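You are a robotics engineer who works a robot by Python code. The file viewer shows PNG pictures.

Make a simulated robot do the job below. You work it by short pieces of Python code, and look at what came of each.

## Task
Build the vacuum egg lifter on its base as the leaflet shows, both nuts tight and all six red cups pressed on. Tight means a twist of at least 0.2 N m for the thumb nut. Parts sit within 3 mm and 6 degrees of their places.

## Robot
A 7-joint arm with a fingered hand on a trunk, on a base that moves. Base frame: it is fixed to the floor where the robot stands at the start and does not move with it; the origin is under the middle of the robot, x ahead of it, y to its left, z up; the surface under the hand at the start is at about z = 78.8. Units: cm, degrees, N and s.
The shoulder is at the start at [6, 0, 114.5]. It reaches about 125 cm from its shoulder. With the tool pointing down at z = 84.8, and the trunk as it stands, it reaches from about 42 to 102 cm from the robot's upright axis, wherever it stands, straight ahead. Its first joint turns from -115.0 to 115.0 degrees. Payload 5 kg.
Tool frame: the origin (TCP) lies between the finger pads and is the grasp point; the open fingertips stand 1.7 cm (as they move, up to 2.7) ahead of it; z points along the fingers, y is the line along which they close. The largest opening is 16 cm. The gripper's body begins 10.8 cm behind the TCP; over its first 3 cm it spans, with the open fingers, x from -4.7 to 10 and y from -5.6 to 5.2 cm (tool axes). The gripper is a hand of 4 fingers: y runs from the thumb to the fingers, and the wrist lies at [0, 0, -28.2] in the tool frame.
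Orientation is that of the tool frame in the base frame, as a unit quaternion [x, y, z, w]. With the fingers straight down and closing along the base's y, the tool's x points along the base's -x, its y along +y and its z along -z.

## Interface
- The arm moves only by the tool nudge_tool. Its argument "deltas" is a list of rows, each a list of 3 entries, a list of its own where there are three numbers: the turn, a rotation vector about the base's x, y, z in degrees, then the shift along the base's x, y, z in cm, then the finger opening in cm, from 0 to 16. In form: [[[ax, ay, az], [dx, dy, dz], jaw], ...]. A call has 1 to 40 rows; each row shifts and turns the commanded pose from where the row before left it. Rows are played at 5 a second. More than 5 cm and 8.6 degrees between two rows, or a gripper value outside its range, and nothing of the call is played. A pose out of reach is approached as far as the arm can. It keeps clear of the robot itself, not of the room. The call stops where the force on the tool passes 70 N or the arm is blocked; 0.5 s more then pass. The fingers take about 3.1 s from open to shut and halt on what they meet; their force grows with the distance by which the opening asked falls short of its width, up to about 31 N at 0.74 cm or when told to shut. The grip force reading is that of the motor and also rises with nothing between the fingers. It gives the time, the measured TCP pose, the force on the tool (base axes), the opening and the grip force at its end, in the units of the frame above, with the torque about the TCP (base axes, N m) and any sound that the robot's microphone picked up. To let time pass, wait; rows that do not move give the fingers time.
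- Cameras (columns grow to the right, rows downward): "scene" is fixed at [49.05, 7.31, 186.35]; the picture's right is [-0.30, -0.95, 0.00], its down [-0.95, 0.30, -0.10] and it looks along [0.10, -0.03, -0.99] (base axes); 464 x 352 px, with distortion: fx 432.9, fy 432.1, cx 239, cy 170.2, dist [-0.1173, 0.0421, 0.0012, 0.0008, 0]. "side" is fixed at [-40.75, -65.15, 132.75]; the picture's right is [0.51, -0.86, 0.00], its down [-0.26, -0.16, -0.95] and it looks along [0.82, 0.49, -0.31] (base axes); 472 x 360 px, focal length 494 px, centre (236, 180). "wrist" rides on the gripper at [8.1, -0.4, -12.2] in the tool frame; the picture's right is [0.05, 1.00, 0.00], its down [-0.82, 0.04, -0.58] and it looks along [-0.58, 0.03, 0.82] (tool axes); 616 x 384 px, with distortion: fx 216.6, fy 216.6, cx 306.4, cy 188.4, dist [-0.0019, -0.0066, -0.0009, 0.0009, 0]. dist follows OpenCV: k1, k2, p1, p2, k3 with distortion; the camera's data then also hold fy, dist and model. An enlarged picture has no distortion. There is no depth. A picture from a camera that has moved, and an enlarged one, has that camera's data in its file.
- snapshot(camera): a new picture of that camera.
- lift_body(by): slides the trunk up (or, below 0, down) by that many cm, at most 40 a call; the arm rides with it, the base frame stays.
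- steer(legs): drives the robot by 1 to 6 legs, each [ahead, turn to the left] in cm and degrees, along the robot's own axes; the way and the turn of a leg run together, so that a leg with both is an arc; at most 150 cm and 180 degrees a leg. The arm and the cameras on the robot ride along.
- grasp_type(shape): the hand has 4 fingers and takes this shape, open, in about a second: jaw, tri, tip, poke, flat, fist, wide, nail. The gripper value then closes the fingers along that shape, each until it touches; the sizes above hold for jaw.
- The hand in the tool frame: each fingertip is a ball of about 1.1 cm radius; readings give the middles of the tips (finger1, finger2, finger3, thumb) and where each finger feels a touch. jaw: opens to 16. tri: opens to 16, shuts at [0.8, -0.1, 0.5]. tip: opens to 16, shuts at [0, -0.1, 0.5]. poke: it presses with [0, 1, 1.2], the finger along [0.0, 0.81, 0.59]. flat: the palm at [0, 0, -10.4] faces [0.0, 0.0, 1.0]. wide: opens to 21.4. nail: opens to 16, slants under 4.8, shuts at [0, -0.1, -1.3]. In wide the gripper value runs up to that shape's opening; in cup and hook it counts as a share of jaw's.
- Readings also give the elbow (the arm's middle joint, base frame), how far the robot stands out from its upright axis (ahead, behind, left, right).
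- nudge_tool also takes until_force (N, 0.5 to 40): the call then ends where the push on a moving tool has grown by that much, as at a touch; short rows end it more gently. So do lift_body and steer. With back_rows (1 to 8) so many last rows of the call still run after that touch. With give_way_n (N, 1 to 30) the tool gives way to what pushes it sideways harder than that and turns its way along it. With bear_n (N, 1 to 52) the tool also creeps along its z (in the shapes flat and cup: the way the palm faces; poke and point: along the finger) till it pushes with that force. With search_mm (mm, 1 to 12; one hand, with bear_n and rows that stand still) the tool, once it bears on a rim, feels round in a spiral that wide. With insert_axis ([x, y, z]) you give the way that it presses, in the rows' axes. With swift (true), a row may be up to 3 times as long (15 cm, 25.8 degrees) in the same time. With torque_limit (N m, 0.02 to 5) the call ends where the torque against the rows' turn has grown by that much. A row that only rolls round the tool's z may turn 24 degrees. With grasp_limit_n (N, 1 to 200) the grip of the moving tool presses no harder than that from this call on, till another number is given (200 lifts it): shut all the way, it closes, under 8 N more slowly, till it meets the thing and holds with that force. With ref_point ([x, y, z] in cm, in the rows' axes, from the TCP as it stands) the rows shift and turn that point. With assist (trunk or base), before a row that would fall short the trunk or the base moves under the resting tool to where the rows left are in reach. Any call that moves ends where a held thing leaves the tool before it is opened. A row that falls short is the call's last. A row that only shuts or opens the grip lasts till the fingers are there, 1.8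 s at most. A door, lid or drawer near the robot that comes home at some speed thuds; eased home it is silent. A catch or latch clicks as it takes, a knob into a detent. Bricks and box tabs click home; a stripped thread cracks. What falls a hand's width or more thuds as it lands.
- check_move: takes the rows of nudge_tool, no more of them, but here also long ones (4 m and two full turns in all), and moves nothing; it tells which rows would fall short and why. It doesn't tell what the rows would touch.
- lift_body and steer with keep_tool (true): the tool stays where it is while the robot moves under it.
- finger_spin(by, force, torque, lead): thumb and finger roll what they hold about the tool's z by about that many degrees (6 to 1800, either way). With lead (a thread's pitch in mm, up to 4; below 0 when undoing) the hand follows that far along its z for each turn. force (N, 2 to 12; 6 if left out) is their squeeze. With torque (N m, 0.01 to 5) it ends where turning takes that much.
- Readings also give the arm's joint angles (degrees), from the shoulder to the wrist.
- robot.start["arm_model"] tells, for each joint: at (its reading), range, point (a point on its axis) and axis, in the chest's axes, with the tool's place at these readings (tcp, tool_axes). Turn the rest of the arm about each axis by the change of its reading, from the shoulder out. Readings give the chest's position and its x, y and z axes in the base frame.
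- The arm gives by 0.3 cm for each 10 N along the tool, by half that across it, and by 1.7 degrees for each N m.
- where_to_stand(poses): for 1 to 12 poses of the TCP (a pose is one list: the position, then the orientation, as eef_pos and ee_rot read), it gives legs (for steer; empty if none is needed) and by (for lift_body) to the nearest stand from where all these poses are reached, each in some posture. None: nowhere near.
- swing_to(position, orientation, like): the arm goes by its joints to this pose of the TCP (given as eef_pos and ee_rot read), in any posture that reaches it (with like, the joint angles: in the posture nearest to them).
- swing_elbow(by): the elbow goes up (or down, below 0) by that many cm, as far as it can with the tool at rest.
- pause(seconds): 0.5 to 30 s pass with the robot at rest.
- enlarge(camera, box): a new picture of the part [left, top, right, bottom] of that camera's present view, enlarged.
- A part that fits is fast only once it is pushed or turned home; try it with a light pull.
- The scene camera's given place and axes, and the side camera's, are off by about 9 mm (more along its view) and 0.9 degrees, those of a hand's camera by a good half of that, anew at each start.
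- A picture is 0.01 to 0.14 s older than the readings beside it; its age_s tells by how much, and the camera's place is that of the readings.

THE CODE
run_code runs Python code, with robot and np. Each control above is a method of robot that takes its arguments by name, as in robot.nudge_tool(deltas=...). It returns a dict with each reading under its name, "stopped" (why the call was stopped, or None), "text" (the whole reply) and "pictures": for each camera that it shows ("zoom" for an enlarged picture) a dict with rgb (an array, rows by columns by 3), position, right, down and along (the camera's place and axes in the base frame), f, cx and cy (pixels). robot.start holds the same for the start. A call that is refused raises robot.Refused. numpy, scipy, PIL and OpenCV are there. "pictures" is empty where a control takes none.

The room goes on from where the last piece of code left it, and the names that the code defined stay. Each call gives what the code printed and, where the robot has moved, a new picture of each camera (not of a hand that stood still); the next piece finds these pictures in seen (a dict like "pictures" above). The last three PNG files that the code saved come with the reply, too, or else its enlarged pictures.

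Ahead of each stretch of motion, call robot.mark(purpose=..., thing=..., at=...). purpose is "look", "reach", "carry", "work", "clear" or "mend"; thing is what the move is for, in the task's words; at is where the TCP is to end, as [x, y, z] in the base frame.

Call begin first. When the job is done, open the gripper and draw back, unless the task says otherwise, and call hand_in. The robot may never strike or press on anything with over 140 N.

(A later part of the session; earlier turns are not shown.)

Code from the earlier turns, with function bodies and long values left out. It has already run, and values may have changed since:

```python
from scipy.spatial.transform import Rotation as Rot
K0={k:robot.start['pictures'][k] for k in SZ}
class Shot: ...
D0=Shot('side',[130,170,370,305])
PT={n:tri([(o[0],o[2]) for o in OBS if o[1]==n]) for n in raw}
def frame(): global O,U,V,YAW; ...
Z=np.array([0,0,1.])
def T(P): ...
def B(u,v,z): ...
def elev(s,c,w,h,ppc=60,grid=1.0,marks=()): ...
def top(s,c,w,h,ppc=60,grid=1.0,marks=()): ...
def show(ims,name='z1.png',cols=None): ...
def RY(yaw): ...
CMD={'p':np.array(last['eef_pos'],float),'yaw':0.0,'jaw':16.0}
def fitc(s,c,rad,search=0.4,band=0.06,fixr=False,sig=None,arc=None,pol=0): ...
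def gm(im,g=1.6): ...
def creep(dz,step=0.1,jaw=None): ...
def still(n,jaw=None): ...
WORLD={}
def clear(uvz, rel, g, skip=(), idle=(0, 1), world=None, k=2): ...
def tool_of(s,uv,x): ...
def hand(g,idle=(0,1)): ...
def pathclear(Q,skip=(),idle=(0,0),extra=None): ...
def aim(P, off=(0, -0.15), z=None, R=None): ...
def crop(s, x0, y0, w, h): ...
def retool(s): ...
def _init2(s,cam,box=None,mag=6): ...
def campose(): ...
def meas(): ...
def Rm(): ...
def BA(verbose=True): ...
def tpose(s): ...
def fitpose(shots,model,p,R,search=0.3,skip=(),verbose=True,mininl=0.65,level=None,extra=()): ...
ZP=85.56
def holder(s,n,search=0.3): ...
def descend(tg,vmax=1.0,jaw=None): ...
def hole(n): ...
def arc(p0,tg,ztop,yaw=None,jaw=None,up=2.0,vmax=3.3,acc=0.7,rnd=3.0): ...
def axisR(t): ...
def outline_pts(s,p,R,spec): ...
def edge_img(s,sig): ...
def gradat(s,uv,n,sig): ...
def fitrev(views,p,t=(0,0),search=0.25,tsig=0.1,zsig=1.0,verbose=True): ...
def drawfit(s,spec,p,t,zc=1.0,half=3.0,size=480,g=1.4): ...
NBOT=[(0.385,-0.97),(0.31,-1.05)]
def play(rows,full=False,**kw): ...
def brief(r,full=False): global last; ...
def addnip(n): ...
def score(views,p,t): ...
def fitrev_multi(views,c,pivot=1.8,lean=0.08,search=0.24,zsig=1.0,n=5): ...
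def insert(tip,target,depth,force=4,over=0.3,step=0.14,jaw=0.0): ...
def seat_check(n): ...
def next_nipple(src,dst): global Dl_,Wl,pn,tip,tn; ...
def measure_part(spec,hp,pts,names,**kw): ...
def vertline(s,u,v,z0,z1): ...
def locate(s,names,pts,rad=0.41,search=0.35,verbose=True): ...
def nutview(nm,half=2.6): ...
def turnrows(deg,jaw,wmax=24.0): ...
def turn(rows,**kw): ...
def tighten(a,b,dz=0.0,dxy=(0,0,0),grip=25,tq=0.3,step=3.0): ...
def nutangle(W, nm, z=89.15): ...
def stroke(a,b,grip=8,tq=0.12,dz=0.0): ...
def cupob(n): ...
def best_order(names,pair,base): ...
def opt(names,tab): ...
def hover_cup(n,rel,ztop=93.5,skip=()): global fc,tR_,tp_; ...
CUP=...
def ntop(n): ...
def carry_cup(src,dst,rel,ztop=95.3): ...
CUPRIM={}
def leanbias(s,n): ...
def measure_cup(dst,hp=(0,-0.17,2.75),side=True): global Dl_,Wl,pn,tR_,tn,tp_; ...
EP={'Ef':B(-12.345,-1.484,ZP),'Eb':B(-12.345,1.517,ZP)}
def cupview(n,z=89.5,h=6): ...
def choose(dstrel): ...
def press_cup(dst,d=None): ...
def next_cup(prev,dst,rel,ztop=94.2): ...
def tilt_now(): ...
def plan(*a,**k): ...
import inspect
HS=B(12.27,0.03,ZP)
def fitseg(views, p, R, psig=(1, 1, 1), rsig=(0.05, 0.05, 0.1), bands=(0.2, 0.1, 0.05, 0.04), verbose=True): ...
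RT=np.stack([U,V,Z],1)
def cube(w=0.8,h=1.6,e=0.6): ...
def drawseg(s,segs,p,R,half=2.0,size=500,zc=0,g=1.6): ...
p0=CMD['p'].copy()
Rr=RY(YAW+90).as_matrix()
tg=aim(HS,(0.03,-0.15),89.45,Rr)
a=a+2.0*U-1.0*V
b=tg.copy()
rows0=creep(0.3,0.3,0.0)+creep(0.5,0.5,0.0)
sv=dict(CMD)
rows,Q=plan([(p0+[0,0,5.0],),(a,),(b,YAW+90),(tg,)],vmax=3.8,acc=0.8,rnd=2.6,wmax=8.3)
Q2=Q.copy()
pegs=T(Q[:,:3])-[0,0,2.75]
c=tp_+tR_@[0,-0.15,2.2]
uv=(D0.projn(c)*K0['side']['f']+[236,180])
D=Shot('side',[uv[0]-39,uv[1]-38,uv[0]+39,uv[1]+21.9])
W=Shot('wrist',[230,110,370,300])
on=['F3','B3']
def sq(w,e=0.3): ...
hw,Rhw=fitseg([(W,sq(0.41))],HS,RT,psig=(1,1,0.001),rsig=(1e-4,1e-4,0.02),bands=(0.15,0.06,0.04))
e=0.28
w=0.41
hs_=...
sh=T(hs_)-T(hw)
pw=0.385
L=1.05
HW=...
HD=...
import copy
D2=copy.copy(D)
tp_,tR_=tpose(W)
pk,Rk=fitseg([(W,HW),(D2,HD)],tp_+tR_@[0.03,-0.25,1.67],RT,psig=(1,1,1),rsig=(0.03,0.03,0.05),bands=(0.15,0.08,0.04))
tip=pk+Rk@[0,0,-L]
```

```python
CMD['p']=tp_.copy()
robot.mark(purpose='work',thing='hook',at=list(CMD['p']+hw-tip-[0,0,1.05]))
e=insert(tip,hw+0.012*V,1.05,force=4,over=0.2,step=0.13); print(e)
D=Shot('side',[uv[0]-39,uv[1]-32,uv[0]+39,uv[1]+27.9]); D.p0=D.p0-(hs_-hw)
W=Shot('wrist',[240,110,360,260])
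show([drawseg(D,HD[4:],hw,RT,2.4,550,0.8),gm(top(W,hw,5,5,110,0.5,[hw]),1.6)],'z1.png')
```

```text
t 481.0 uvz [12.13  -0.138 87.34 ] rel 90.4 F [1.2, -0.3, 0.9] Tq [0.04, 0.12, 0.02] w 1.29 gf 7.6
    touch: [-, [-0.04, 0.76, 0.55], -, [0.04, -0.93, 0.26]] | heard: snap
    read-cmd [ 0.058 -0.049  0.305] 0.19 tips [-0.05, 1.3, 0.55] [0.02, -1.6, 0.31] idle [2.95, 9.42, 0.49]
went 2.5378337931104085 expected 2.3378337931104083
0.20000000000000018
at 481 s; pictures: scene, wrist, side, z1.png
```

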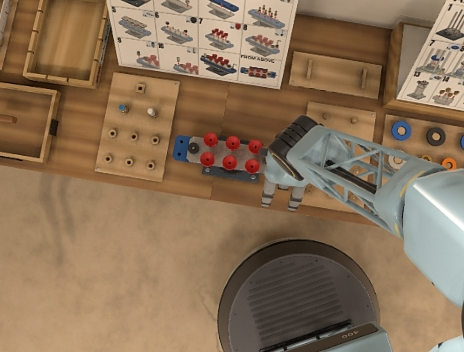

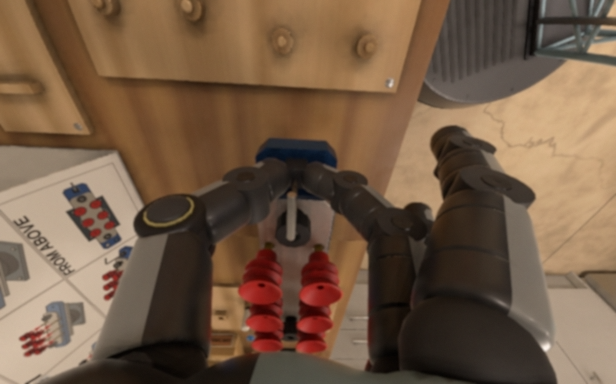

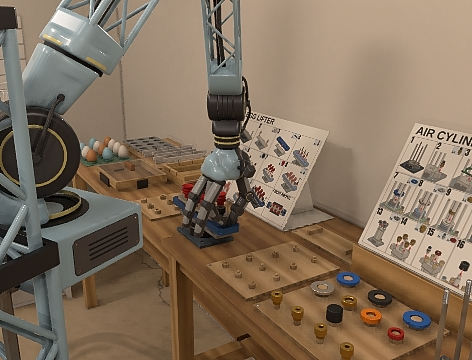

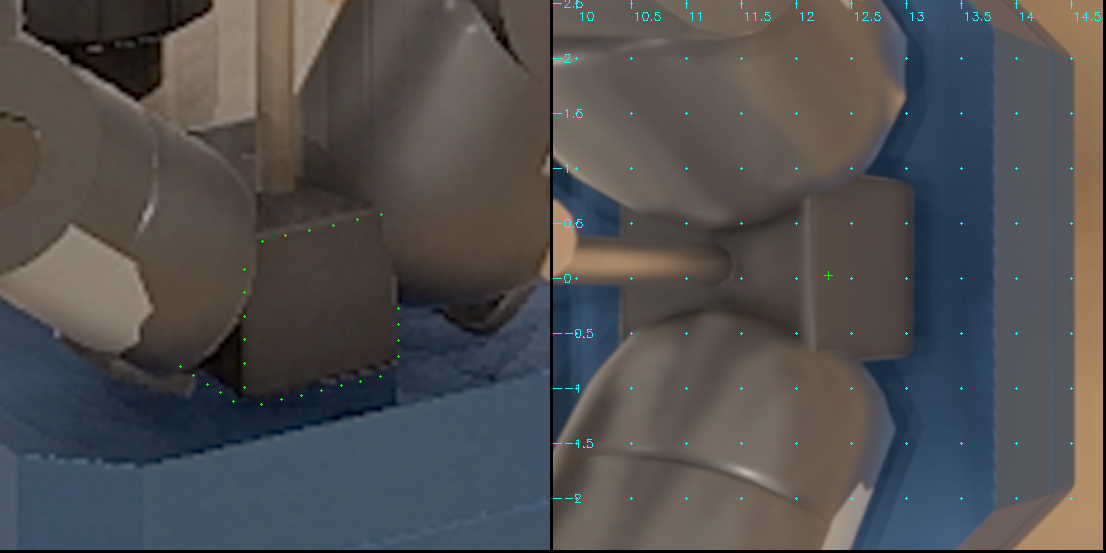

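```python
hu,hv,_=T(hw)
WORLD['hook']=('b',hu,hv,(0.79,0.79),ZP+1.55,ZP); WORLD['hookrod']=('b',hu+1.25,hv,(1.5,0.2),ZP+7.2,ZP+6.6); WORLD['hookrod2']=('c',hu,hv,0.2,ZP+7.2,ZP)
WORLD['hookh']=('b',-26.12,14.0,(1.1,1.1),79.92,70)
W3=dict(WORLD); ef=T(EP['Ef']); W3['fit']=('c',ef[0],ef[1],0.8,ZP+2.45,ZP)
for rel in range(0,181,10):
    R_=RY(YAW+rel).as_matrix()
    a=clear(T(aim(PT['fit'],(0,-0.15),82.0,R_)),rel,2.8,skip=['fit'],k=1)[0]
    b=clear(T(aim(EP['Ef'],(0,-0.15),ZP+2.05,R_)),rel,2.6,k=1)[0]
    c=clear(T(aim(PT['sil'],(0,-0.15),83.0,R_)),rel,2.8,skip=['sil','fit'],k=1)[0]
    d=clear(T(aim(EP['Eb'],(0,-0.15),ZP+3.1,R_)),rel,1.3,world=W3,k=1)[0]
    d2=clear(T(aim(EP['Eb'],(0,-0.15),ZP+3.1,R_)),rel,2.2,world=W3,k=1)[0]
    print(rel,a,b,'|',c,d,d2)
Sx=Shot('scene',[105,85,175,135]); Dx=Shot('side',[135,180,195,225])
show([gm(elev(D0,PT['fit']-Z,4,5,100,0.5,[PT['fit']]),1.4),gm(elev(D0,PT['sil']-1.5*Z,4,5,100,0.5,[PT['sil']]),1.4),gm(top(Sx,PT['fit'],5,5,100,0.5,[PT['fit']]),1.4)],'z1.png')
```

```text
0 (-0.18, 'crate', 'idle') (-1.2, 'nutL', 'thumb') | (2.07, 'crate', 'idle') (-0.69, 'nutL', 'thumb') (-0.9, 'nutL', 'thumb')
10 (1.42, 'crate', 'idle') (-1.57, 'nutL', 'thumb') | (1.62, 'npB1h', 'idle') (-0.35, 'nutL', 'thumb') (-0.48, 'nutL', 'thumb')
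20 (1.89, 'sil', 'thumb') (-1.82, 'nutL', 'thumb') | (1.52, 'npB1h', 'idle') (-0.0, 'grey', 'thumb') (-0.05, 'grey', 'thumb')
30 (2.46, 'sil', 'thumb') (-1.73, 'nutL', 'thumb') | (2.03, 'npB1h', 'idle') (0.04, 'grey', 'thumb') (-0.05, 'grey', 'thumb')
40 (2.36, 'hookh', 'thumb') (-1.5, 'nutL', 'thumb') | (1.9, 'npB1h', 'idle') (0.12, 'grey', 'thumb') (-0.01, 'grey', 'thumb')
50 (1.87, 'npB1h', 'idle') (-0.94, 'nutL', 'thumb') | (1.51, 'npB1h', 'idle') (0.07, 'fit', 'finger') (0.03, 'fit', 'finger')
60 (1.6, 'npF1h', 'idle') (-0.46, 'grey', 'thumb') | (1.69, 'npB1h', 'idle') (-0.24, 'fit', 'finger') (-0.38, 'fit', 'finger')
70 (1.55, 'npF1h', 'idle') (-0.08, 'grey', 'thumb') | (2.03, 'npB2h', 'idle') (-0.52, 'fit', 'finger') (-0.77, 'fit', 'finger')
80 (1.9, 'hookh', 'thumb') (0.3, 'blue', 'thumb') | (1.99, 'npB2h', 'idle') (-0.72, 'fit', 'finger') (-1.05, 'fit', 'finger')
90 (1.63, 'npF2h', 'idle') (0.3, 'blue', 'thumb') | (2.42, 'npB2h', 'idle') (-0.79, 'fit', 'finger') (-1.05, 'fit', 'finger')
100 (1.22, 'npB2h', 'idle') (0.3, 'blue', 'thumb') | (1.4, 'blue', 'idle') (-0.72, 'fit', 'finger') (-1.05, 'fit', 'finger')
110 (1.38, 'npB2h', 'idle') (0.3, 'blue', 'thumb') | (-0.69, 'blue', 'idle') (-0.52, 'fit', 'finger') (-0.77, 'fit', 'finger')
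120 (0.66, 'npB3h', 'idle') (-0.06, 'grey', 'finger') | (-1.85, 'blue', 'idle') (-0.25, 'cupF1', 'idle') (-0.38, 'fit', 'finger')
130 (0.49, 'npB3h', 'idle') (-0.5, 'grey', 'finger') | (-1.98, 'blue', 'idle') (-1.4, 'cupF1', 'idle') (-1.4, 'cupF1', 'idle')
140 (1.12, 'npB3h', 'idle') (-0.94, 'grey', 'finger') | (-1.85, 'blue', 'idle') (-1.34, 'cupF1', 'idle') (-1.34, 'cupF1', 'idle')
150 (0.53, 'sil', 'idle') (-1.05, 'grey', 'finger') | (-1.85, 'blue', 'idle') (-2.21, 'cupF2', 'idle') (-2.21, 'cupF2', 'idle')
160 (-0.06, 'sil', 'idle') (-2.16, 'cupF2', 'idle') | (-1.98, 'blue', 'idle') (-1.25, 'nutL', 'finger') (-1.3, 'nutL', 'finger')
170 (0.37, 'sil', 'idle') (-1.16, 'cupF2', 'idle') | (-1.34, 'blue', 'idle') (-2.06, 'cupB2', 'idle') (-2.06, 'cupB2', 'idle')
180 (1.08, 'sil', 'finger') (-1.93, 'cupB2', 'idle') | (0.72, 'blue', 'idle') (-1.92, 'cupF2', 'idle') (-1.92, 'cupF2', 'idle')
at 481 s; pictures: z1.png
```

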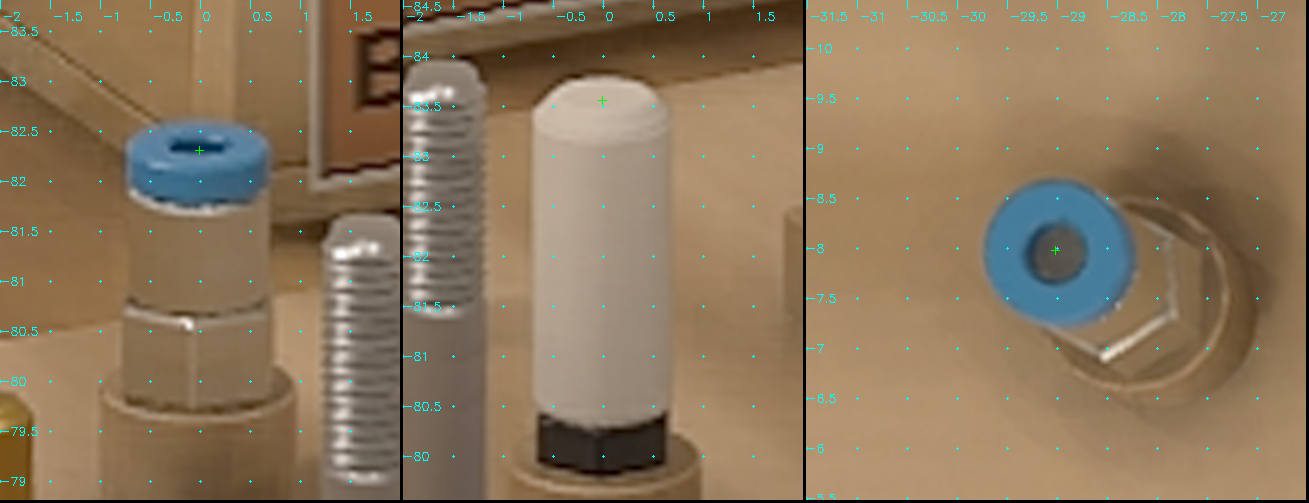

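```python
robot.mark(purpose='clear',thing='hook',at=list(CMD['p']+[0,0,8]))
play([[[0,0,0],[0,0,0.15],2.2]]+still(1,2.9))
p0=CMD['p'].copy(); Rr=RY(YAW+90).as_matrix(); tg=aim(PT['fit'],(0,-0.15),85.3,Rr)
a=p0.copy(); a[2]=95.3; m=B(-13,4.7,95.0); b=tg.copy(); b[2]=91.5
rows,Q=plan([(a,),(m,YAW+90),(b,None,2.8),(tg,)],vmax=3.9,acc=0.9,rnd=2.2,wmax=8.4)
pc=pathclear(Q,skip=['hook'],idle=(0,1)); print(len(rows),pc); assert pc[0][0][0]>-0.3
pc=pathclear(Q[3:],skip=['hook'],idle=(0,1)); print(pc); assert pc[0][0][0]>0.5
robot.mark(purpose='reach',thing='push-in fitting',at=list(aim(PT['fit'],(0,-0.15),82.05,Rr)))
r=play(rows)
W=Shot('wrist',[240,40,600,230]); nm2=['npB3','npB2','npB1','npF3','npF2']
locate(W,nm2,[PT[k]*[1,1,0]+79.92*Z for k in nm2],0.468,search=0.4)
tp_,tR_=tpose(W); print('vision-cmd',T(tp_)-T(CMD['p']))
fc=fitc(W,PT['fit'],0.72,search=0.4); f2=fitc(W,PT['fit'],0.3,search=0.4); print([(T(f['c']),f['r'],f['inl']) for f in(fc,f2)],(fc['c']-tp_)@tR_)
D=Shot('side',[185,175,255,227]); 
show([gm(top(W,PT['fit'],4,4,125,0.5,[fc['c']]),1.4),gm(elev(D,hw+3.6*Z,7,9,55,0.5,[hw]),1.5)],'z1.png')
```

```text
t 482.6 uvz [12.131 -0.227 87.4  ] rel 90.4 F [-0.2, 0.5, 4.6] Tq [-0.02, -0.04, 0.04] w 3.03 gf 0.1
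    read-cmd [-0.047  0.062  0.238] 0.30 tips [0.04, 2.5, 0.68] [0.03, -2.69, 0.35] idle [3.03, 12.41, -1.6]
20 [((0.11, 'blue', 'thumb'), array([12.2, -0.2, 87.4])), ((0.41, 'blue', 'thumb'), array([12.2, -0.2, 87.7]))]
[((1.04, 'hookrod', 'thumb'), array([12. , -0.2, 93. ])), ((1.42, 'hookrod', 'thumb'), array([11.8, -0.1, 94.5]))]
t 486.8 uvz [-29.153   7.76   85.43 ] rel 90.2 F [-0.1, -0.8, 0.4] Tq [0.0, 0.01, -0.02] w 2.91 gf 0.0
    read-cmd [-0.058  0.063  0.089] 0.17 tips [0.04, 2.5, 0.68] [0.05, -2.56, 0.43] idle [3.0, 12.42, -1.46]
locate [('npB2', 1.6), ('npB1', 1.0), ('npF2', 0.4)] [ 0.124  0.044 -0.005] [ 0.058 -0.028  0.036]
vision-cmd [-0.013  0.001  0.043]
[(array([-29.015,   8.029,  82.316]), np.float64(0.7112663915390827), np.float64(0.7361111111111112)), (array([-29.02 ,   8.027,  82.316]), np.float64(0.2948811735798028), np.float64(0.8888888888888888))] [ 0.005 -0.192  3.028]
at 487 s; pictures: scene, wrist, side, z1.png
```

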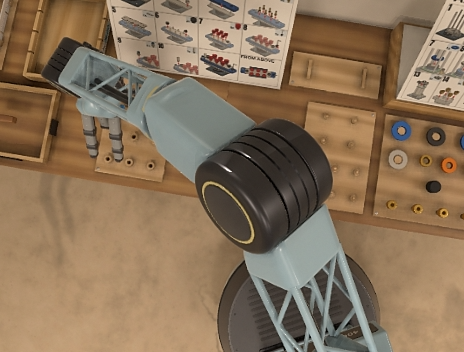

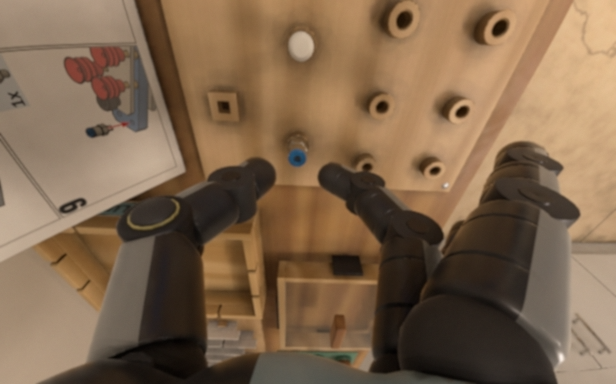

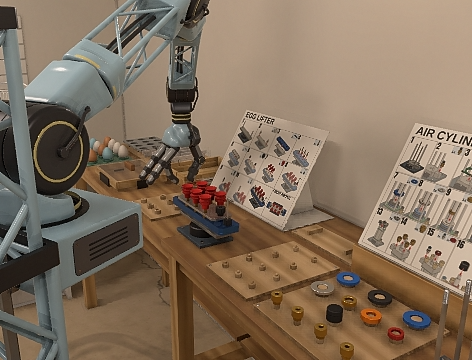

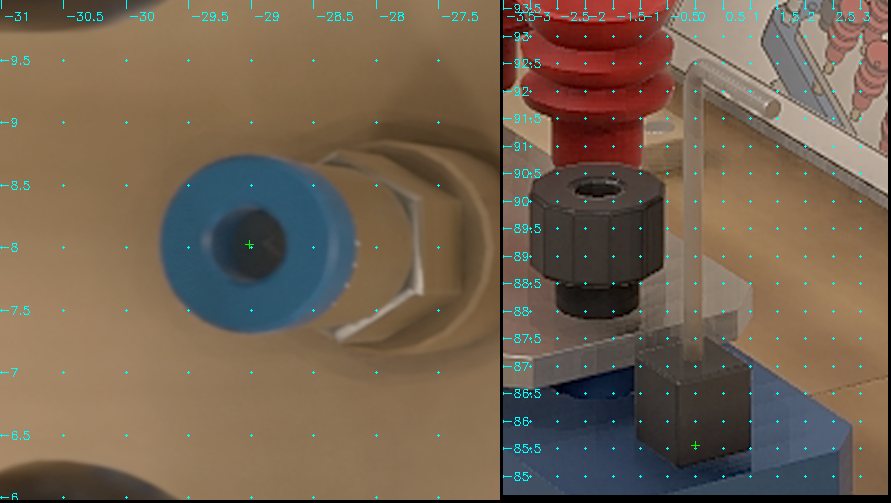

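```python
CMD['p']=tp_.copy()
tg=aim(fc['c'],(0,-0.15),82.05,tR_)
r=play(descend(tg,vmax=0.9,jaw=2.5)+still(1,1.9)+still(2,0.0),grasp_limit_n=8)
assert 0.8<r['width']<1.7 and r['gripper_force']>5 and not r['stopped']
W=Shot('wrist',[250,110,350,220]); tp_,tR_=tpose(W)
FT0=fitc(W,tp_+tR_@[0,-0.15,-0.27],0.3,search=0.25); print('top in tool',(FT0['c']-tp_)@tR_,FT0['r'],FT0['inl'])
WORLD.pop('fit'); WORLD['fith']=('c',-29.0,8.0,1.0,79.92,70)
p0=CMD['p'].copy(); tg=aim(EP['Ef'],(0,-0.15),ZP+1.1+1.05+2.13,Rr)
rows0=creep(0.3,0.3,0.0)+creep(0.5,0.5,0.0)
sv=dict(CMD); CMD['p']=p0+[0,0,0.8]
a=p0.copy(); a[2]=91.0; b=tg.copy(); b[2]=92.0
rows,Q=plan([(a,),(b,YAW+90),(tg,)],vmax=3.3,acc=0.75,rnd=3.0,wmax=8.3); CMD.update(sv)
Q2=Q.copy(); Q2[:,4]=1.4; pc=pathclear(Q2,idle=(0,1)); print(len(rows),pc); print((T(Q[:,:3])-[0,0,3.2]).round(1)); assert pc[0][0][0]>0.5
robot.mark(purpose='carry',thing='push-in fitting',at=list(aim(EP['Ef'],(0,-0.15),ZP+2.13,Rr)))
r=play(rows0+rows)
W=Shot('wrist',[190,0,420,260]); tp_,tR_=tpose(W); print('vision',T(tp_),'cmd',T(CMD['p']))
c=tp_+tR_@[0,-0.15,2.2]
uv=(D0.projn(c)*K0['side']['f']+[236,180]); D=Shot('side',[uv[0]-39,uv[1]-33,uv[0]+39,uv[1]+26.9])
show([gm(top(W,EP['Ef']+V,7,7,86,0.5,[EP['Ef'],EP['Eb']]),1.6),gm(elev(D,EP['Ef']+2.5*Z,6,7,86,0.5,[EP['Ef']]),1.6)],'z1.png')
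```

```text
t 489.7 uvz [-29.155   7.872  82.01 ] rel 90.3 F [-0.5, 0.5, 0.7] Tq [0.01, -0.03, 0.01] w 1.21 gf 7.5
    mean force: [-0.18, 0.02, 0.16] | touch: [-, [-0.02, 0.74, 0.48], -, [-0.01, -0.7, 0.2]]
    read-cmd [-0.053  0.067  0.027] 0.15 tips [-0.02, 1.54, 0.59] [-0.09, -1.67, 0.34] idle [2.96, 11.14, -0.43]
top in tool [-0.12  -0.115 -0.27 ] 0.2985341861165087 0.9305555555555556
14 [((0.98, 'nutL', 'thumb'), array([-12.3,  -1.6,  89.8])), ((1.0, 'nutL', 'thumb'), array([-12.3,  -1.6,  90. ]))]
[[-29.    7.9  79.6]
 [-29.    7.9  80.1]
 [-29.    7.9  81.3]
 [-29.    7.9  83.2]
 [-28.9   7.8  85.8]
 [-27.1   6.8  87.9]
 [-24.4   5.2  88.1]
 [-21.7   3.7  88.2]
 [-19.    2.2  88.4]
 [-16.6   0.8  88.5]
 [-14.6  -0.3  88.7]
 [-13.1  -1.2  88.5]
 [-12.3  -1.6  87.7]
 [-12.3  -1.6  86.9]
 [-12.3  -1.6  86.6]]
t 493.4 uvz [-12.519  -1.613  89.71 ] rel 90.2 F [0.0, 0.3, -0.8] Tq [0.0, -0.01, 0.0] w 1.16 gf 8.1
    touch: [-, [-0.02, 0.68, 0.52], -, [0.02, -0.67, 0.38]]
    read-cmd [-0.024  0.022 -0.071] 0.28 tips [-0.02, 1.54, 0.59] [-0.09, -1.67, 0.34] idle [2.96, 9.53, 0.51]
vision [-12.189  -1.717  89.827] cmd [-12.345  -1.634  89.84 ]
at 493 s; pictures: scene, wrist, side, z1.png
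```

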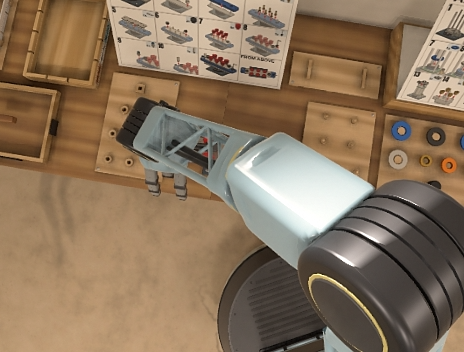

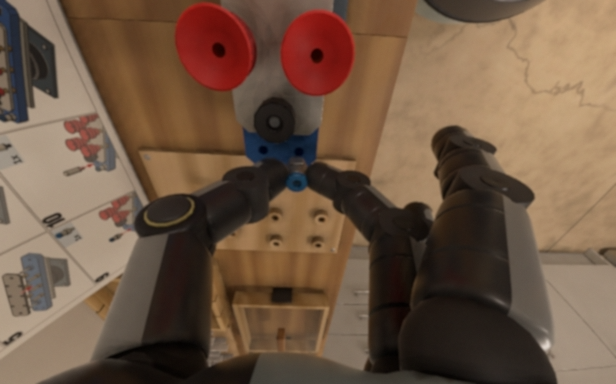

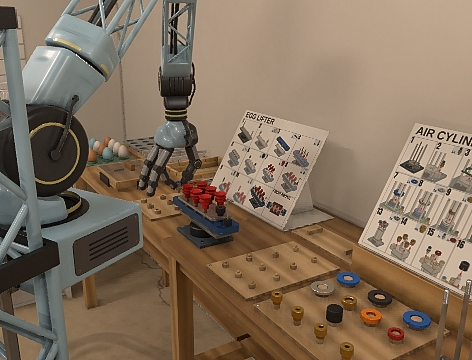

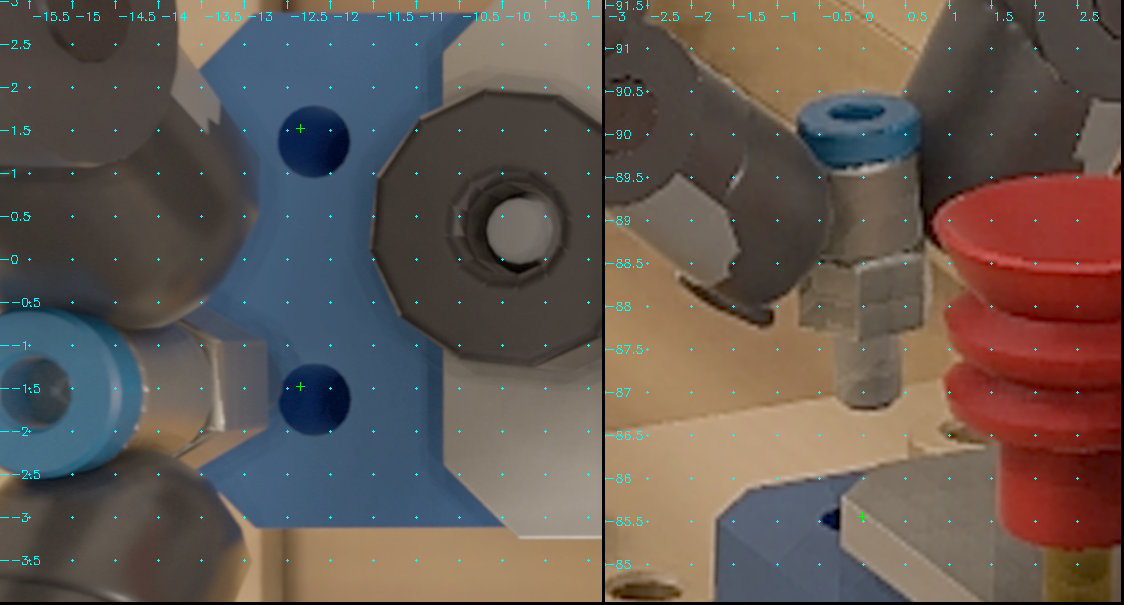

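```python
print(CUP)
W=Shot('wrist',[170,0,420,230])
locate(W,['Ef','Eb','rimF1','rimB1'],[EP['Ef'],EP['Eb'],CUPRIM['F1'],CUPRIM['B1']],[0.41,0.41,1.595,1.595],search=0.35)
tp_,tR_=tpose(W); print('vision-cmd',T(tp_)-T(CMD['p']))
c=tp_+tR_@[0,-0.15,2.13]
show([drawseg(W,[],c,RT,1.8,600,0.8),drawseg(D,[],c,RT,2.2,600,0.6)],'z1.png')
```

```text
{'wrist': [('cap', [(1.595, 3.32)], -100, 100, 25), ('cap', [(1.48, 1.49)], 145, 215, 11), ('cap', [(0.293, 2.735)], -170, 170, 18)], 'side': [('cap', [(1.595, 3.32)], -60, 60, 13), ('side', 0.885, 0.12, 0.5, 5), ('cap', [(0.885, 0.04), (0.85, 0.0)], 145, 215, 9)]}
locate [('Ef', 0.4), ('Eb', 0.5), ('rimF1', 2.0), ('rimB1', 1.8)] [ 0.17   0.096 -0.021] [-0.099 -0.453 -0.352]
vision-cmd [-0.008  0.024 -0.033]
at 493 s; pictures: z1.png
```

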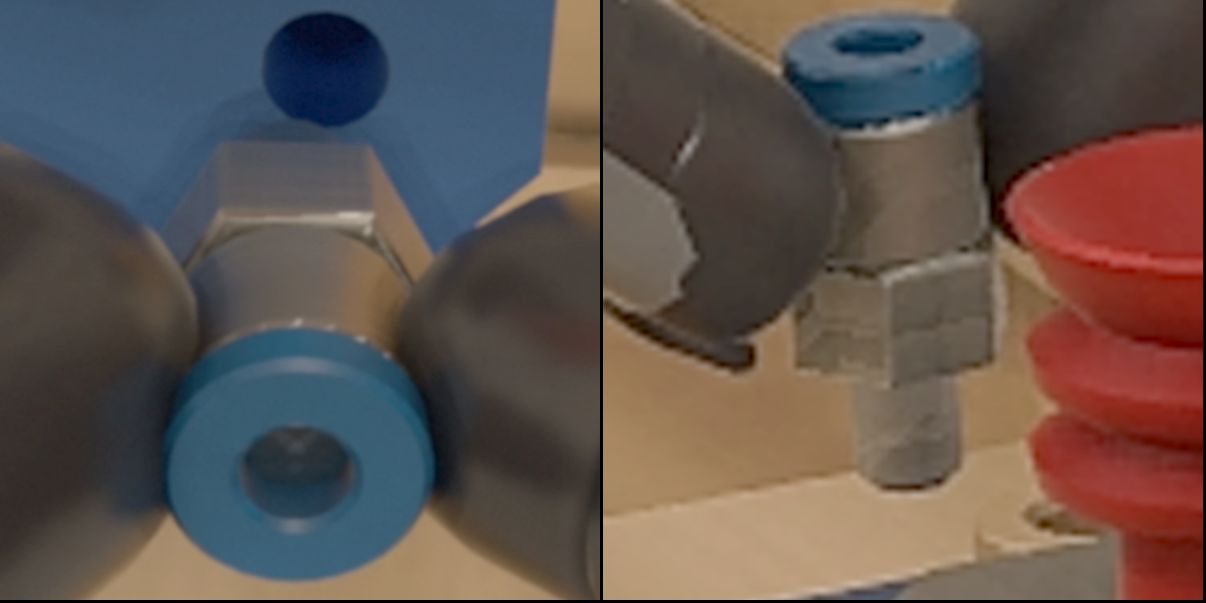

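```python
FIT={'wrist':[('cap',[(0.72,2.35),(0.68,2.4)],-70,70,15),('cap',[(0.72,2.06)],150,210,7),('cap',[(0.745,0.0)],179,181,5),('cap',[(0.3,2.4)],-170,170,12)],
     'side':[('cap',[(0.72,2.35),(0.68,2.4)],-70,70,11),('side',0.385,-0.9,-0.35,6),('cap',NBOT,140,220,7),('side',0.75,0.1,0.45,3),('side',0.7,1.3,1.9,4,(1,))]}
pf,tf=fitrev_multi([(W,FIT['wrist']),(D,FIT['side'])],c,pivot=1.6,lean=0.06,search=0.18,n=3)
tip=pf+axisR(tf)@[0,0,-1.05]; print('in tool',(pf-tp_)@tR_,'tip',T(tip),'d',T(EP['Ef'])-T(tip))
show([drawfit(W,FIT['wrist'],pf,tf,0.8,1.8,600,1.5),drawfit(D,FIT['side'],pf,tf,0.6,2.2,600,1.5)],'z1.png')
show([gm(elev(D,EP['Ef']+0.7*Z,3,3,200,0.25,[EP['Ef'],EP['Ef']-0.41*np.array([0.888*0.84+-0.46*0.54,-0.46*0.84-0.888*0.54,0])]),1.5)],'z2.png')
```

```text
fit [-12.442  -1.397  87.842] lean(u,v) deg [ 1.777 -2.466] [('wrist', 33, 39), ('side', 25, 40)]
in tool [-0.084 -0.195  1.967] tip [-12.475  -1.352  86.793] d [ 0.13  -0.132 -1.233]
at 493 s; pictures: z1.png, z2.png
```

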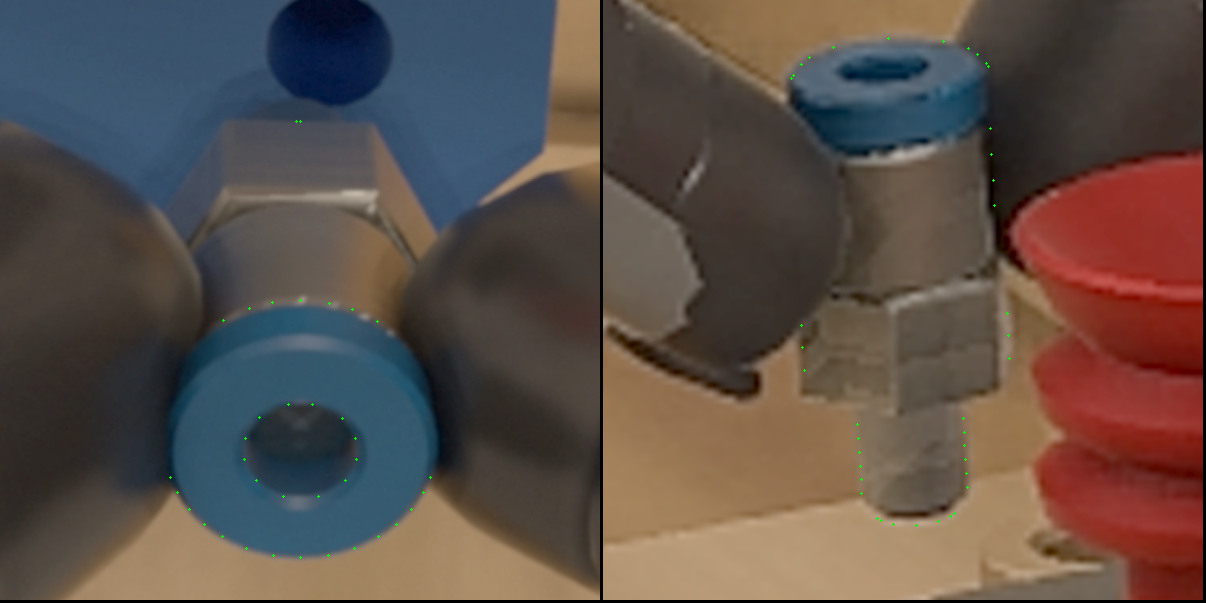

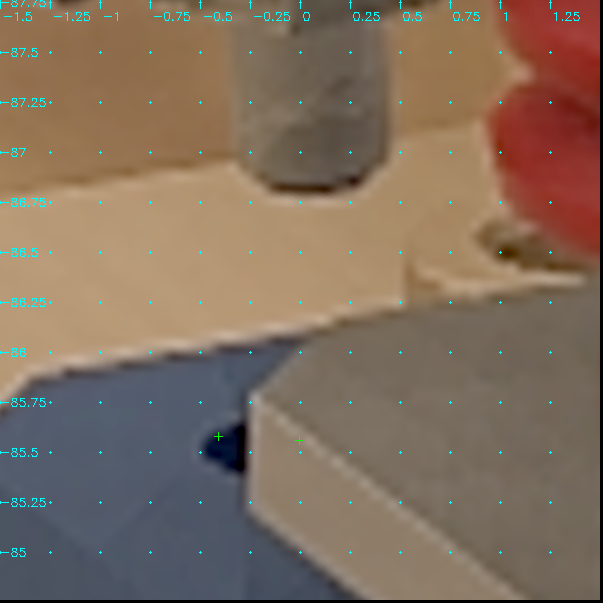

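```python
dd=EP['Ef']-D.pose()[0]; dd[2]=0; dd/=np.linalg.norm(dd); E1=np.array([dd[1],-dd[0],0]); print(E1@U,E1@V)
SSH=0.075*E1+0.045*Z
D2=copy.copy(D); D2.p0=D.p0+SSH
FIT={'wrist':[('cap',[(0.72,2.35),(0.68,2.4)],-70,70,15),('cap',[(0.72,2.08)],150,210,7),('cap',[(0.725,0.0)],179,181,5),('cap',[(0.3,2.4)],-170,170,12)],
     'side':[('cap',[(0.72,2.35),(0.68,2.4)],-70,70,11),('side',0.385,-0.85,-0.35,6),('cap',[(0.385,-0.92),(0.31,-1.0)],140,220,7),('side',0.73,0.1,0.45,3),('side',0.67,1.3,1.9,4,(1,))]}
pf,tf=fitrev_multi([(W,FIT['wrist']),(D2,FIT['side'])],c,pivot=1.6,lean=0.06,search=0.18,n=3)
tip=pf+axisR(tf)@[0,0,-1.0]; print('in tool',(pf-tp_)@tR_,'tip',T(tip),'d',T(EP['Ef'])-T(tip))
show([drawfit(W,FIT['wrist']+[('cap',[(0.385,-0.92),(0.31,-1.0)],120,240,9)],pf,tf,0.3,1.8,600,1.5),drawfit(D2,FIT['side'],pf,tf,0.6,2.2,600,1.5)],'z1.png')
im=top(W,EP['Ef']-0.4*U,2,2,300,0).astype(float); im=np.clip((im-im.mean((0,1)))*4+110,0,255).astype(np.uint8); show([im],'z2.png')
```

```text
0.419765486357159 0.9076325999342122
fit [-12.385  -1.357  87.89 ] lean(u,v) deg [ 1.226 -3.394] [('wrist', 34, 39), ('side', 33, 40)]
in tool [-0.027 -0.236  1.919] tip [-12.406  -1.298  86.892] d [ 0.061 -0.186 -1.332]
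at 493 s; pictures: z1.png, z2.png
```

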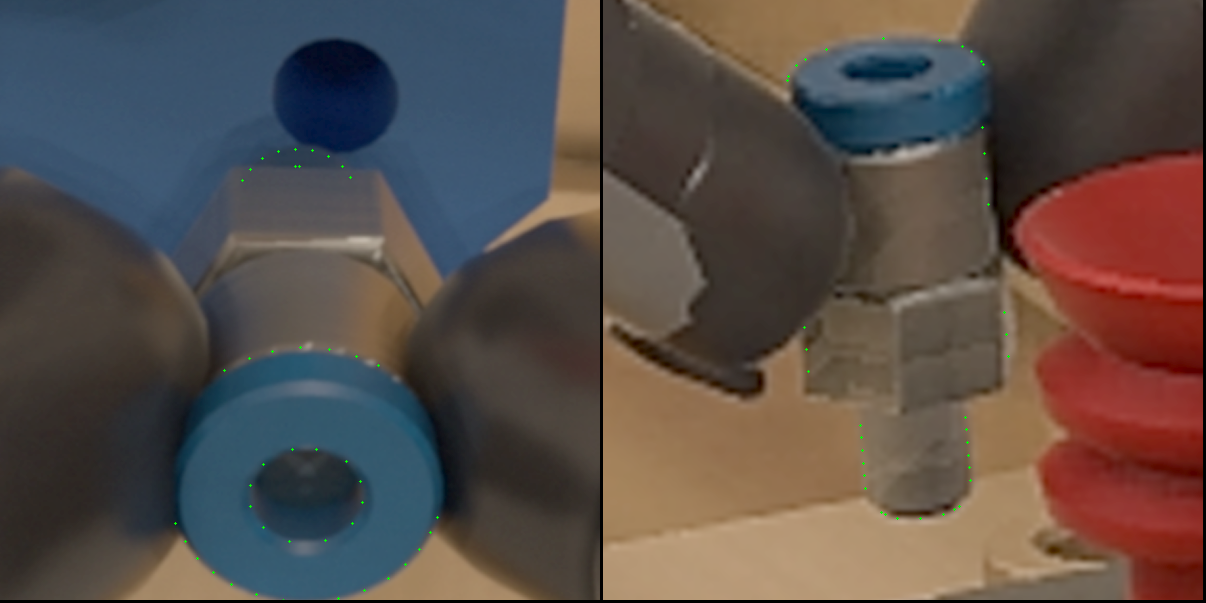

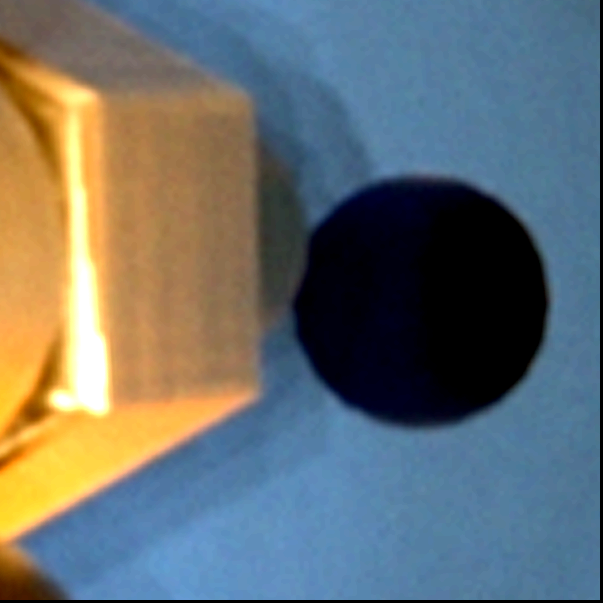

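```python
def insert2(tip,t,target,depth,frac=0.8,force=5,over=0.25,step=0.13):
    a=axisR(t)[:,2]; rv=np.cross(a,Z)*frac; Rc=Rot.from_rotvec(rv)
    arm=tip-CMD['p']; d=target-(CMD['p']+Rc.apply(arm)); gap=-d[2]; d=d*[1,1,0]; h=max(gap-0.25,0.1); rd=np.degrees(rv)*[1,1,0]
    rows=[[list(rd*0.6),list(d*0.6+[0,0,-h*0.35]),0.0],[list(rd*0.4),list(d*0.4+[0,0,-h*0.4]),0.0],[[0,0,0],[0,0,-h*0.25],0.0]]+creep(-(gap-h+depth+over),step,0.0)
    z0=CMD['p'][2]; r=play(rows,until_force=force); print('went',z0-CMD['p'][2],'expected',gap+depth); return r,-rd
CMD['p']=tp_.copy()
robot.mark(purpose='work',thing='push-in fitting',at=list(CMD['p']+EP['Ef']-tip-[0,0,1.0]))
r,undo=insert2(tip,tf,EP['Ef'],1.0)
D=Shot('side',[uv[0]-39,uv[1]-28,uv[0]+39,uv[1]+31.9]); D.p0=D.p0+SSH
W=Shot('wrist',[220,90,370,240]); locate(W,['Eb'],[EP['Eb']],0.41)
show([drawfit(D,FIT['side'],EP['Ef'],np.zeros(2),1.2,2.2,550,1.5),drawfit(W,FIT['wrist'],EP['Ef'],np.zeros(2),1.0,2.2,550,1.5)],'z1.png')
```

```text
t 496.7 uvz [-12.299  -1.691  87.43 ] rel 90.3 F [-1.0, -0.9, 1.8] Tq [0.0, 0.01, -0.02] w 0.99 gf 7.9
    touch: [-, [-0.13, 0.61, 0.4], -, [0.09, -0.76, 0.34]]
    read-cmd [-0.084 -0.032  0.155] 0.32 tips [0.02, 1.15, 0.48] [0.04, -1.5, 0.27] idle [2.99, 9.38, 0.43]
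went 2.5700360732704155 expected 2.3200360732704155
locate [] [0. 0. 0.] [0. 0. 0.]
at 497 s; pictures: scene, wrist, side, z1.png
```

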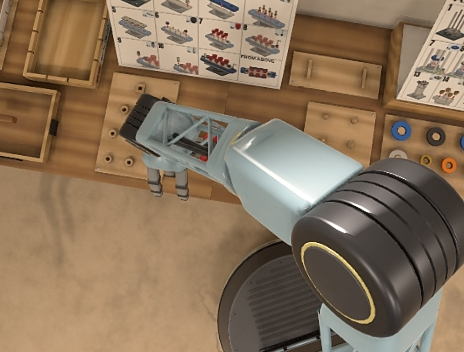

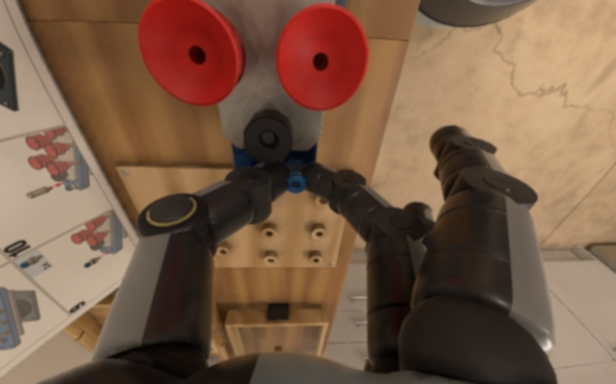

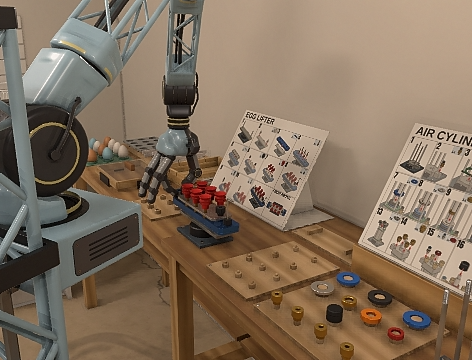

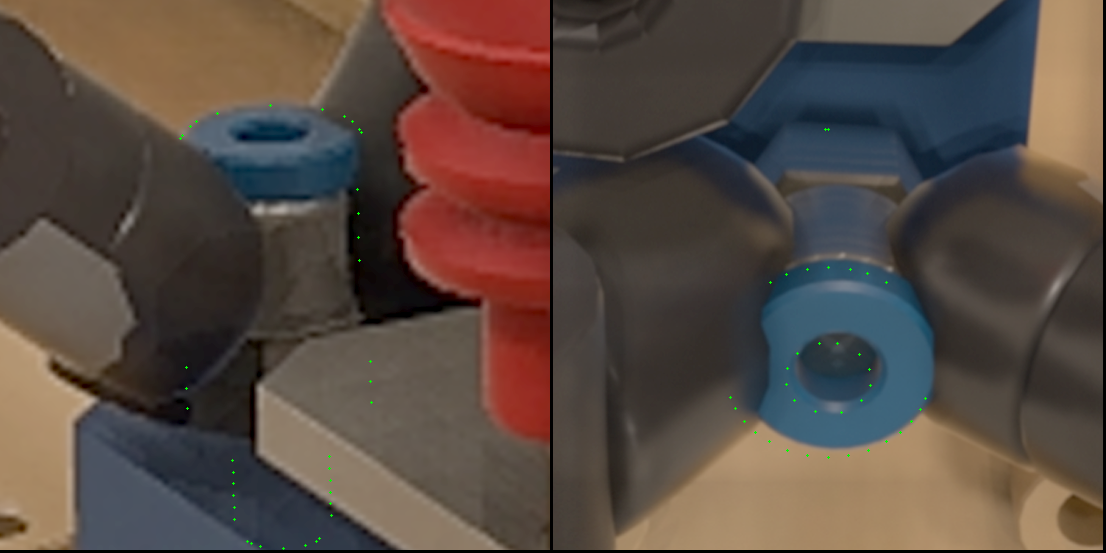

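```python
r=play(still(1,0.0)+creep(-0.5,0.1,0.0),until_force=9,grasp_limit_n=16)
D=Shot('side',[uv[0]-39,uv[1]-28,uv[0]+39,uv[1]+31.9]); D.p0=D.p0+SSH
W=Shot('wrist',[220,90,370,240])
show([drawfit(D,FIT['side'],EP['Ef'],np.zeros(2),1.2,2.2,550,1.5),drawfit(W,FIT['wrist'],EP['Ef'],np.zeros(2),1.0,2.2,550,1.5)],'z1.png')
print(r['text'])
```

```text
t 498.2 uvz [-12.228  -1.609  87.19 ] rel 90.3 F [-3.5, -8.7, 18.2] Tq [0.12, -0.14, 0.06] w 0.91 gf 16.1
    heard: snap
    read-cmd [-0.101 -0.209  0.462] 0.29 tips [0.02, 1.15, 0.48] [-0.04, -1.25, 0.24] idle [2.99, 9.46, 0.42]
t: 498.2
eef_pos: [64.34, 16.62, 87.19]
ee_rot: [-0.522, 0.853, 0.013, -0.018]
wrist_force: [-3.5, -8.7, 18.2]
torque: [0.12, -0.14, 0.06]
width: 0.91
gripper_force: 16.1
shape: tip
fingertips: [[2.99, 9.46, 0.42], [0.02, 1.15, 0.48], [-3.04, 9.4, 0.44], [-0.04, -1.25, 0.24]]
joint angles: [9.5, 41.5, 32.3, 110.5, -32.0, 39.8, -110.6]
elbow: [41.72, -3.5, 149.27]
joints allow a turn about the tool's z of: [360.0, -90.0]
trunk travel left (down, up): [-50.0, 49.0]
robot x, y, heading: [0.05, -0.02, 0.2]
stands out: [72.5, 31.0, 35.0, 35.0]
chest position: [0.01, -0.06, 114.48]
chest axes: [[1.0, -0.0004, 0.0007], [0.0004, 1.0, 0.0005], [-0.0007, -0.0005, 1.0]]
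heard: snap
at 498 s; pictures: scene, wrist, side, z1.png
```

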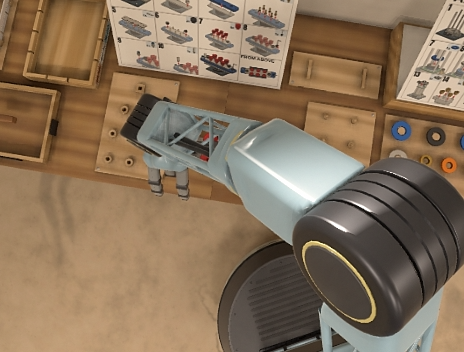

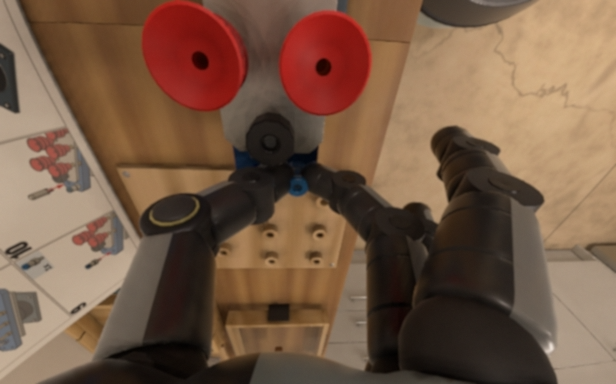

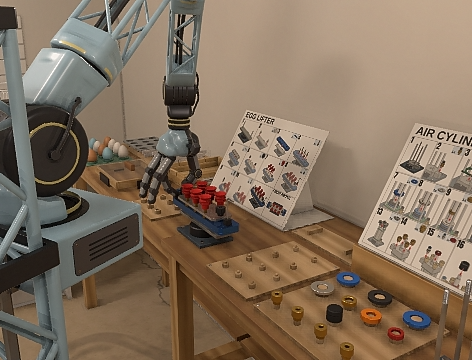

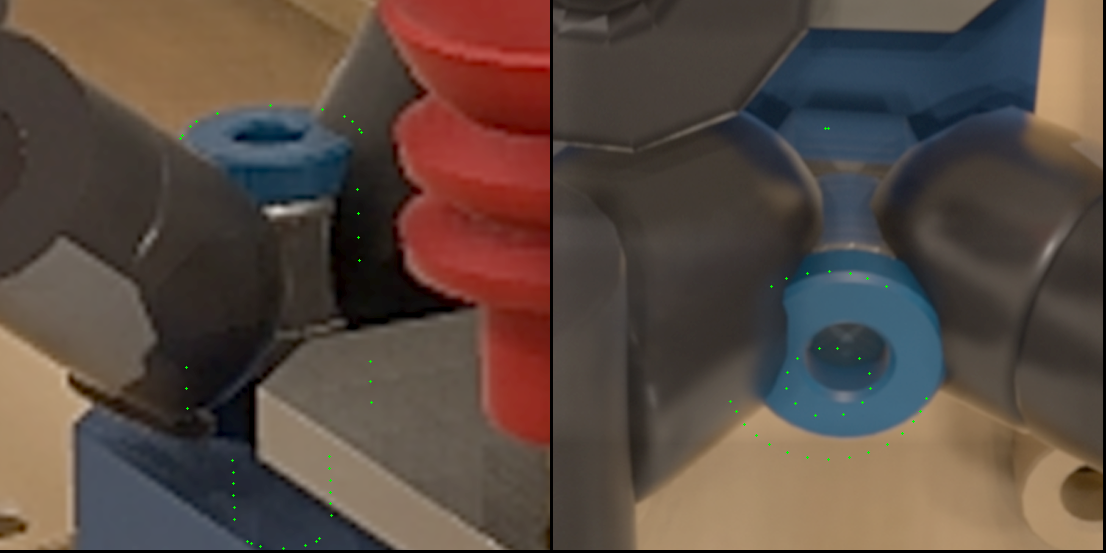

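```python
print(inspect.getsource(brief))
def has(o,depth=0):
    if isinstance(o,dict) and 'text' in o and 't' in o: return [o]
    if depth<2 and isinstance(o,(list,tuple)) and len(o)<500: return sum([has(x,depth+1) for x in o],[])
    if depth<2 and isinstance(o,dict) and len(o)<500: return sum([has(x,depth+1) for x in o.values()],[])
    return []
for k,v in list(globals().items()):
    try: h=has(v)
    except Exception: h=[]
    if h: print(k,[(x['t'],x.get('heard')) for x in h][:40])
import types
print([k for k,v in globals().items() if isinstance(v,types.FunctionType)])
import linecache
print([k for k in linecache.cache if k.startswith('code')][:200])
```

```text
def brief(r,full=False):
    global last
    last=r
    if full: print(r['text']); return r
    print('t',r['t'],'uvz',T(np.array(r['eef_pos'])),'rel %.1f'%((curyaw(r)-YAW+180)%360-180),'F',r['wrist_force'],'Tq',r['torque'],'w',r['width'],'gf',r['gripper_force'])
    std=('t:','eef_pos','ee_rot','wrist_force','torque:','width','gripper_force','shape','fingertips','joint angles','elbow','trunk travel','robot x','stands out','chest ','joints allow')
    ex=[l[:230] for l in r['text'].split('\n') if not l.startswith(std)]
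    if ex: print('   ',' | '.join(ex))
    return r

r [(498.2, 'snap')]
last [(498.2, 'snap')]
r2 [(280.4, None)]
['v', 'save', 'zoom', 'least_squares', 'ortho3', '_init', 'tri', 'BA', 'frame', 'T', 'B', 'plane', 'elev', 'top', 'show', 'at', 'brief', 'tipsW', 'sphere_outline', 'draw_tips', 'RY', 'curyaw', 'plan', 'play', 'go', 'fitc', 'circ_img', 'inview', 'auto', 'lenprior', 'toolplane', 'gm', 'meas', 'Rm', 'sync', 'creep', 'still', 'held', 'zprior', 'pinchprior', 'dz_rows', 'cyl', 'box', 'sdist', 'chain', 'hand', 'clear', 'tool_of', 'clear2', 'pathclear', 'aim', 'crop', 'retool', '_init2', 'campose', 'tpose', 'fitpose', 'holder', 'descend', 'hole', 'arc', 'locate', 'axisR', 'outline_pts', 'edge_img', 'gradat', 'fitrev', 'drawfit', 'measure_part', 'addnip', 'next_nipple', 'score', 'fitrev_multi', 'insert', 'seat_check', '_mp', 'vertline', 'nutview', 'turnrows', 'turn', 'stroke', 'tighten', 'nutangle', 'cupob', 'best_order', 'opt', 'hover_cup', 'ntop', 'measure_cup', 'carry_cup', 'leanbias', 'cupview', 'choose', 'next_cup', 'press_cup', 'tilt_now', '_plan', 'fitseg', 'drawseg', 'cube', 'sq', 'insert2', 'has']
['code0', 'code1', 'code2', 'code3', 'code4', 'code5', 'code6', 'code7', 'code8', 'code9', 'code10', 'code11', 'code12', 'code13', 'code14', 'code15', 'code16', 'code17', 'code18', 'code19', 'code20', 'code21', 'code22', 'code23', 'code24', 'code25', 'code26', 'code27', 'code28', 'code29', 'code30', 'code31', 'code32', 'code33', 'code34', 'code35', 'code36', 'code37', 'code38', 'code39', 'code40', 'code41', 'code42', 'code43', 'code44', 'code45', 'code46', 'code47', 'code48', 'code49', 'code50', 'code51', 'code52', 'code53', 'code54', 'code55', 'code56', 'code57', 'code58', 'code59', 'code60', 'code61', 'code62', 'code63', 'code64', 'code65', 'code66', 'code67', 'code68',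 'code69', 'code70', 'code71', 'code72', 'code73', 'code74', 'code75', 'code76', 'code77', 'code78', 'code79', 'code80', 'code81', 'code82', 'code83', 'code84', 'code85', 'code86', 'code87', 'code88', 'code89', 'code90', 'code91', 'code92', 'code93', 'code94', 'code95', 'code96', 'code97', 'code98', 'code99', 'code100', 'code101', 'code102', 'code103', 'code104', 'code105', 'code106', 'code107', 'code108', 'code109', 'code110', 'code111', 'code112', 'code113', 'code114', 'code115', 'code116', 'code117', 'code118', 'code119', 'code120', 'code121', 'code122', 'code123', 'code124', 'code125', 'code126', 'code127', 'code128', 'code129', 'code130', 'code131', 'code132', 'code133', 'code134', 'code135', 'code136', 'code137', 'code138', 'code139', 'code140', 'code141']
at 498 s; pictures: none, as the robot has not moved
```

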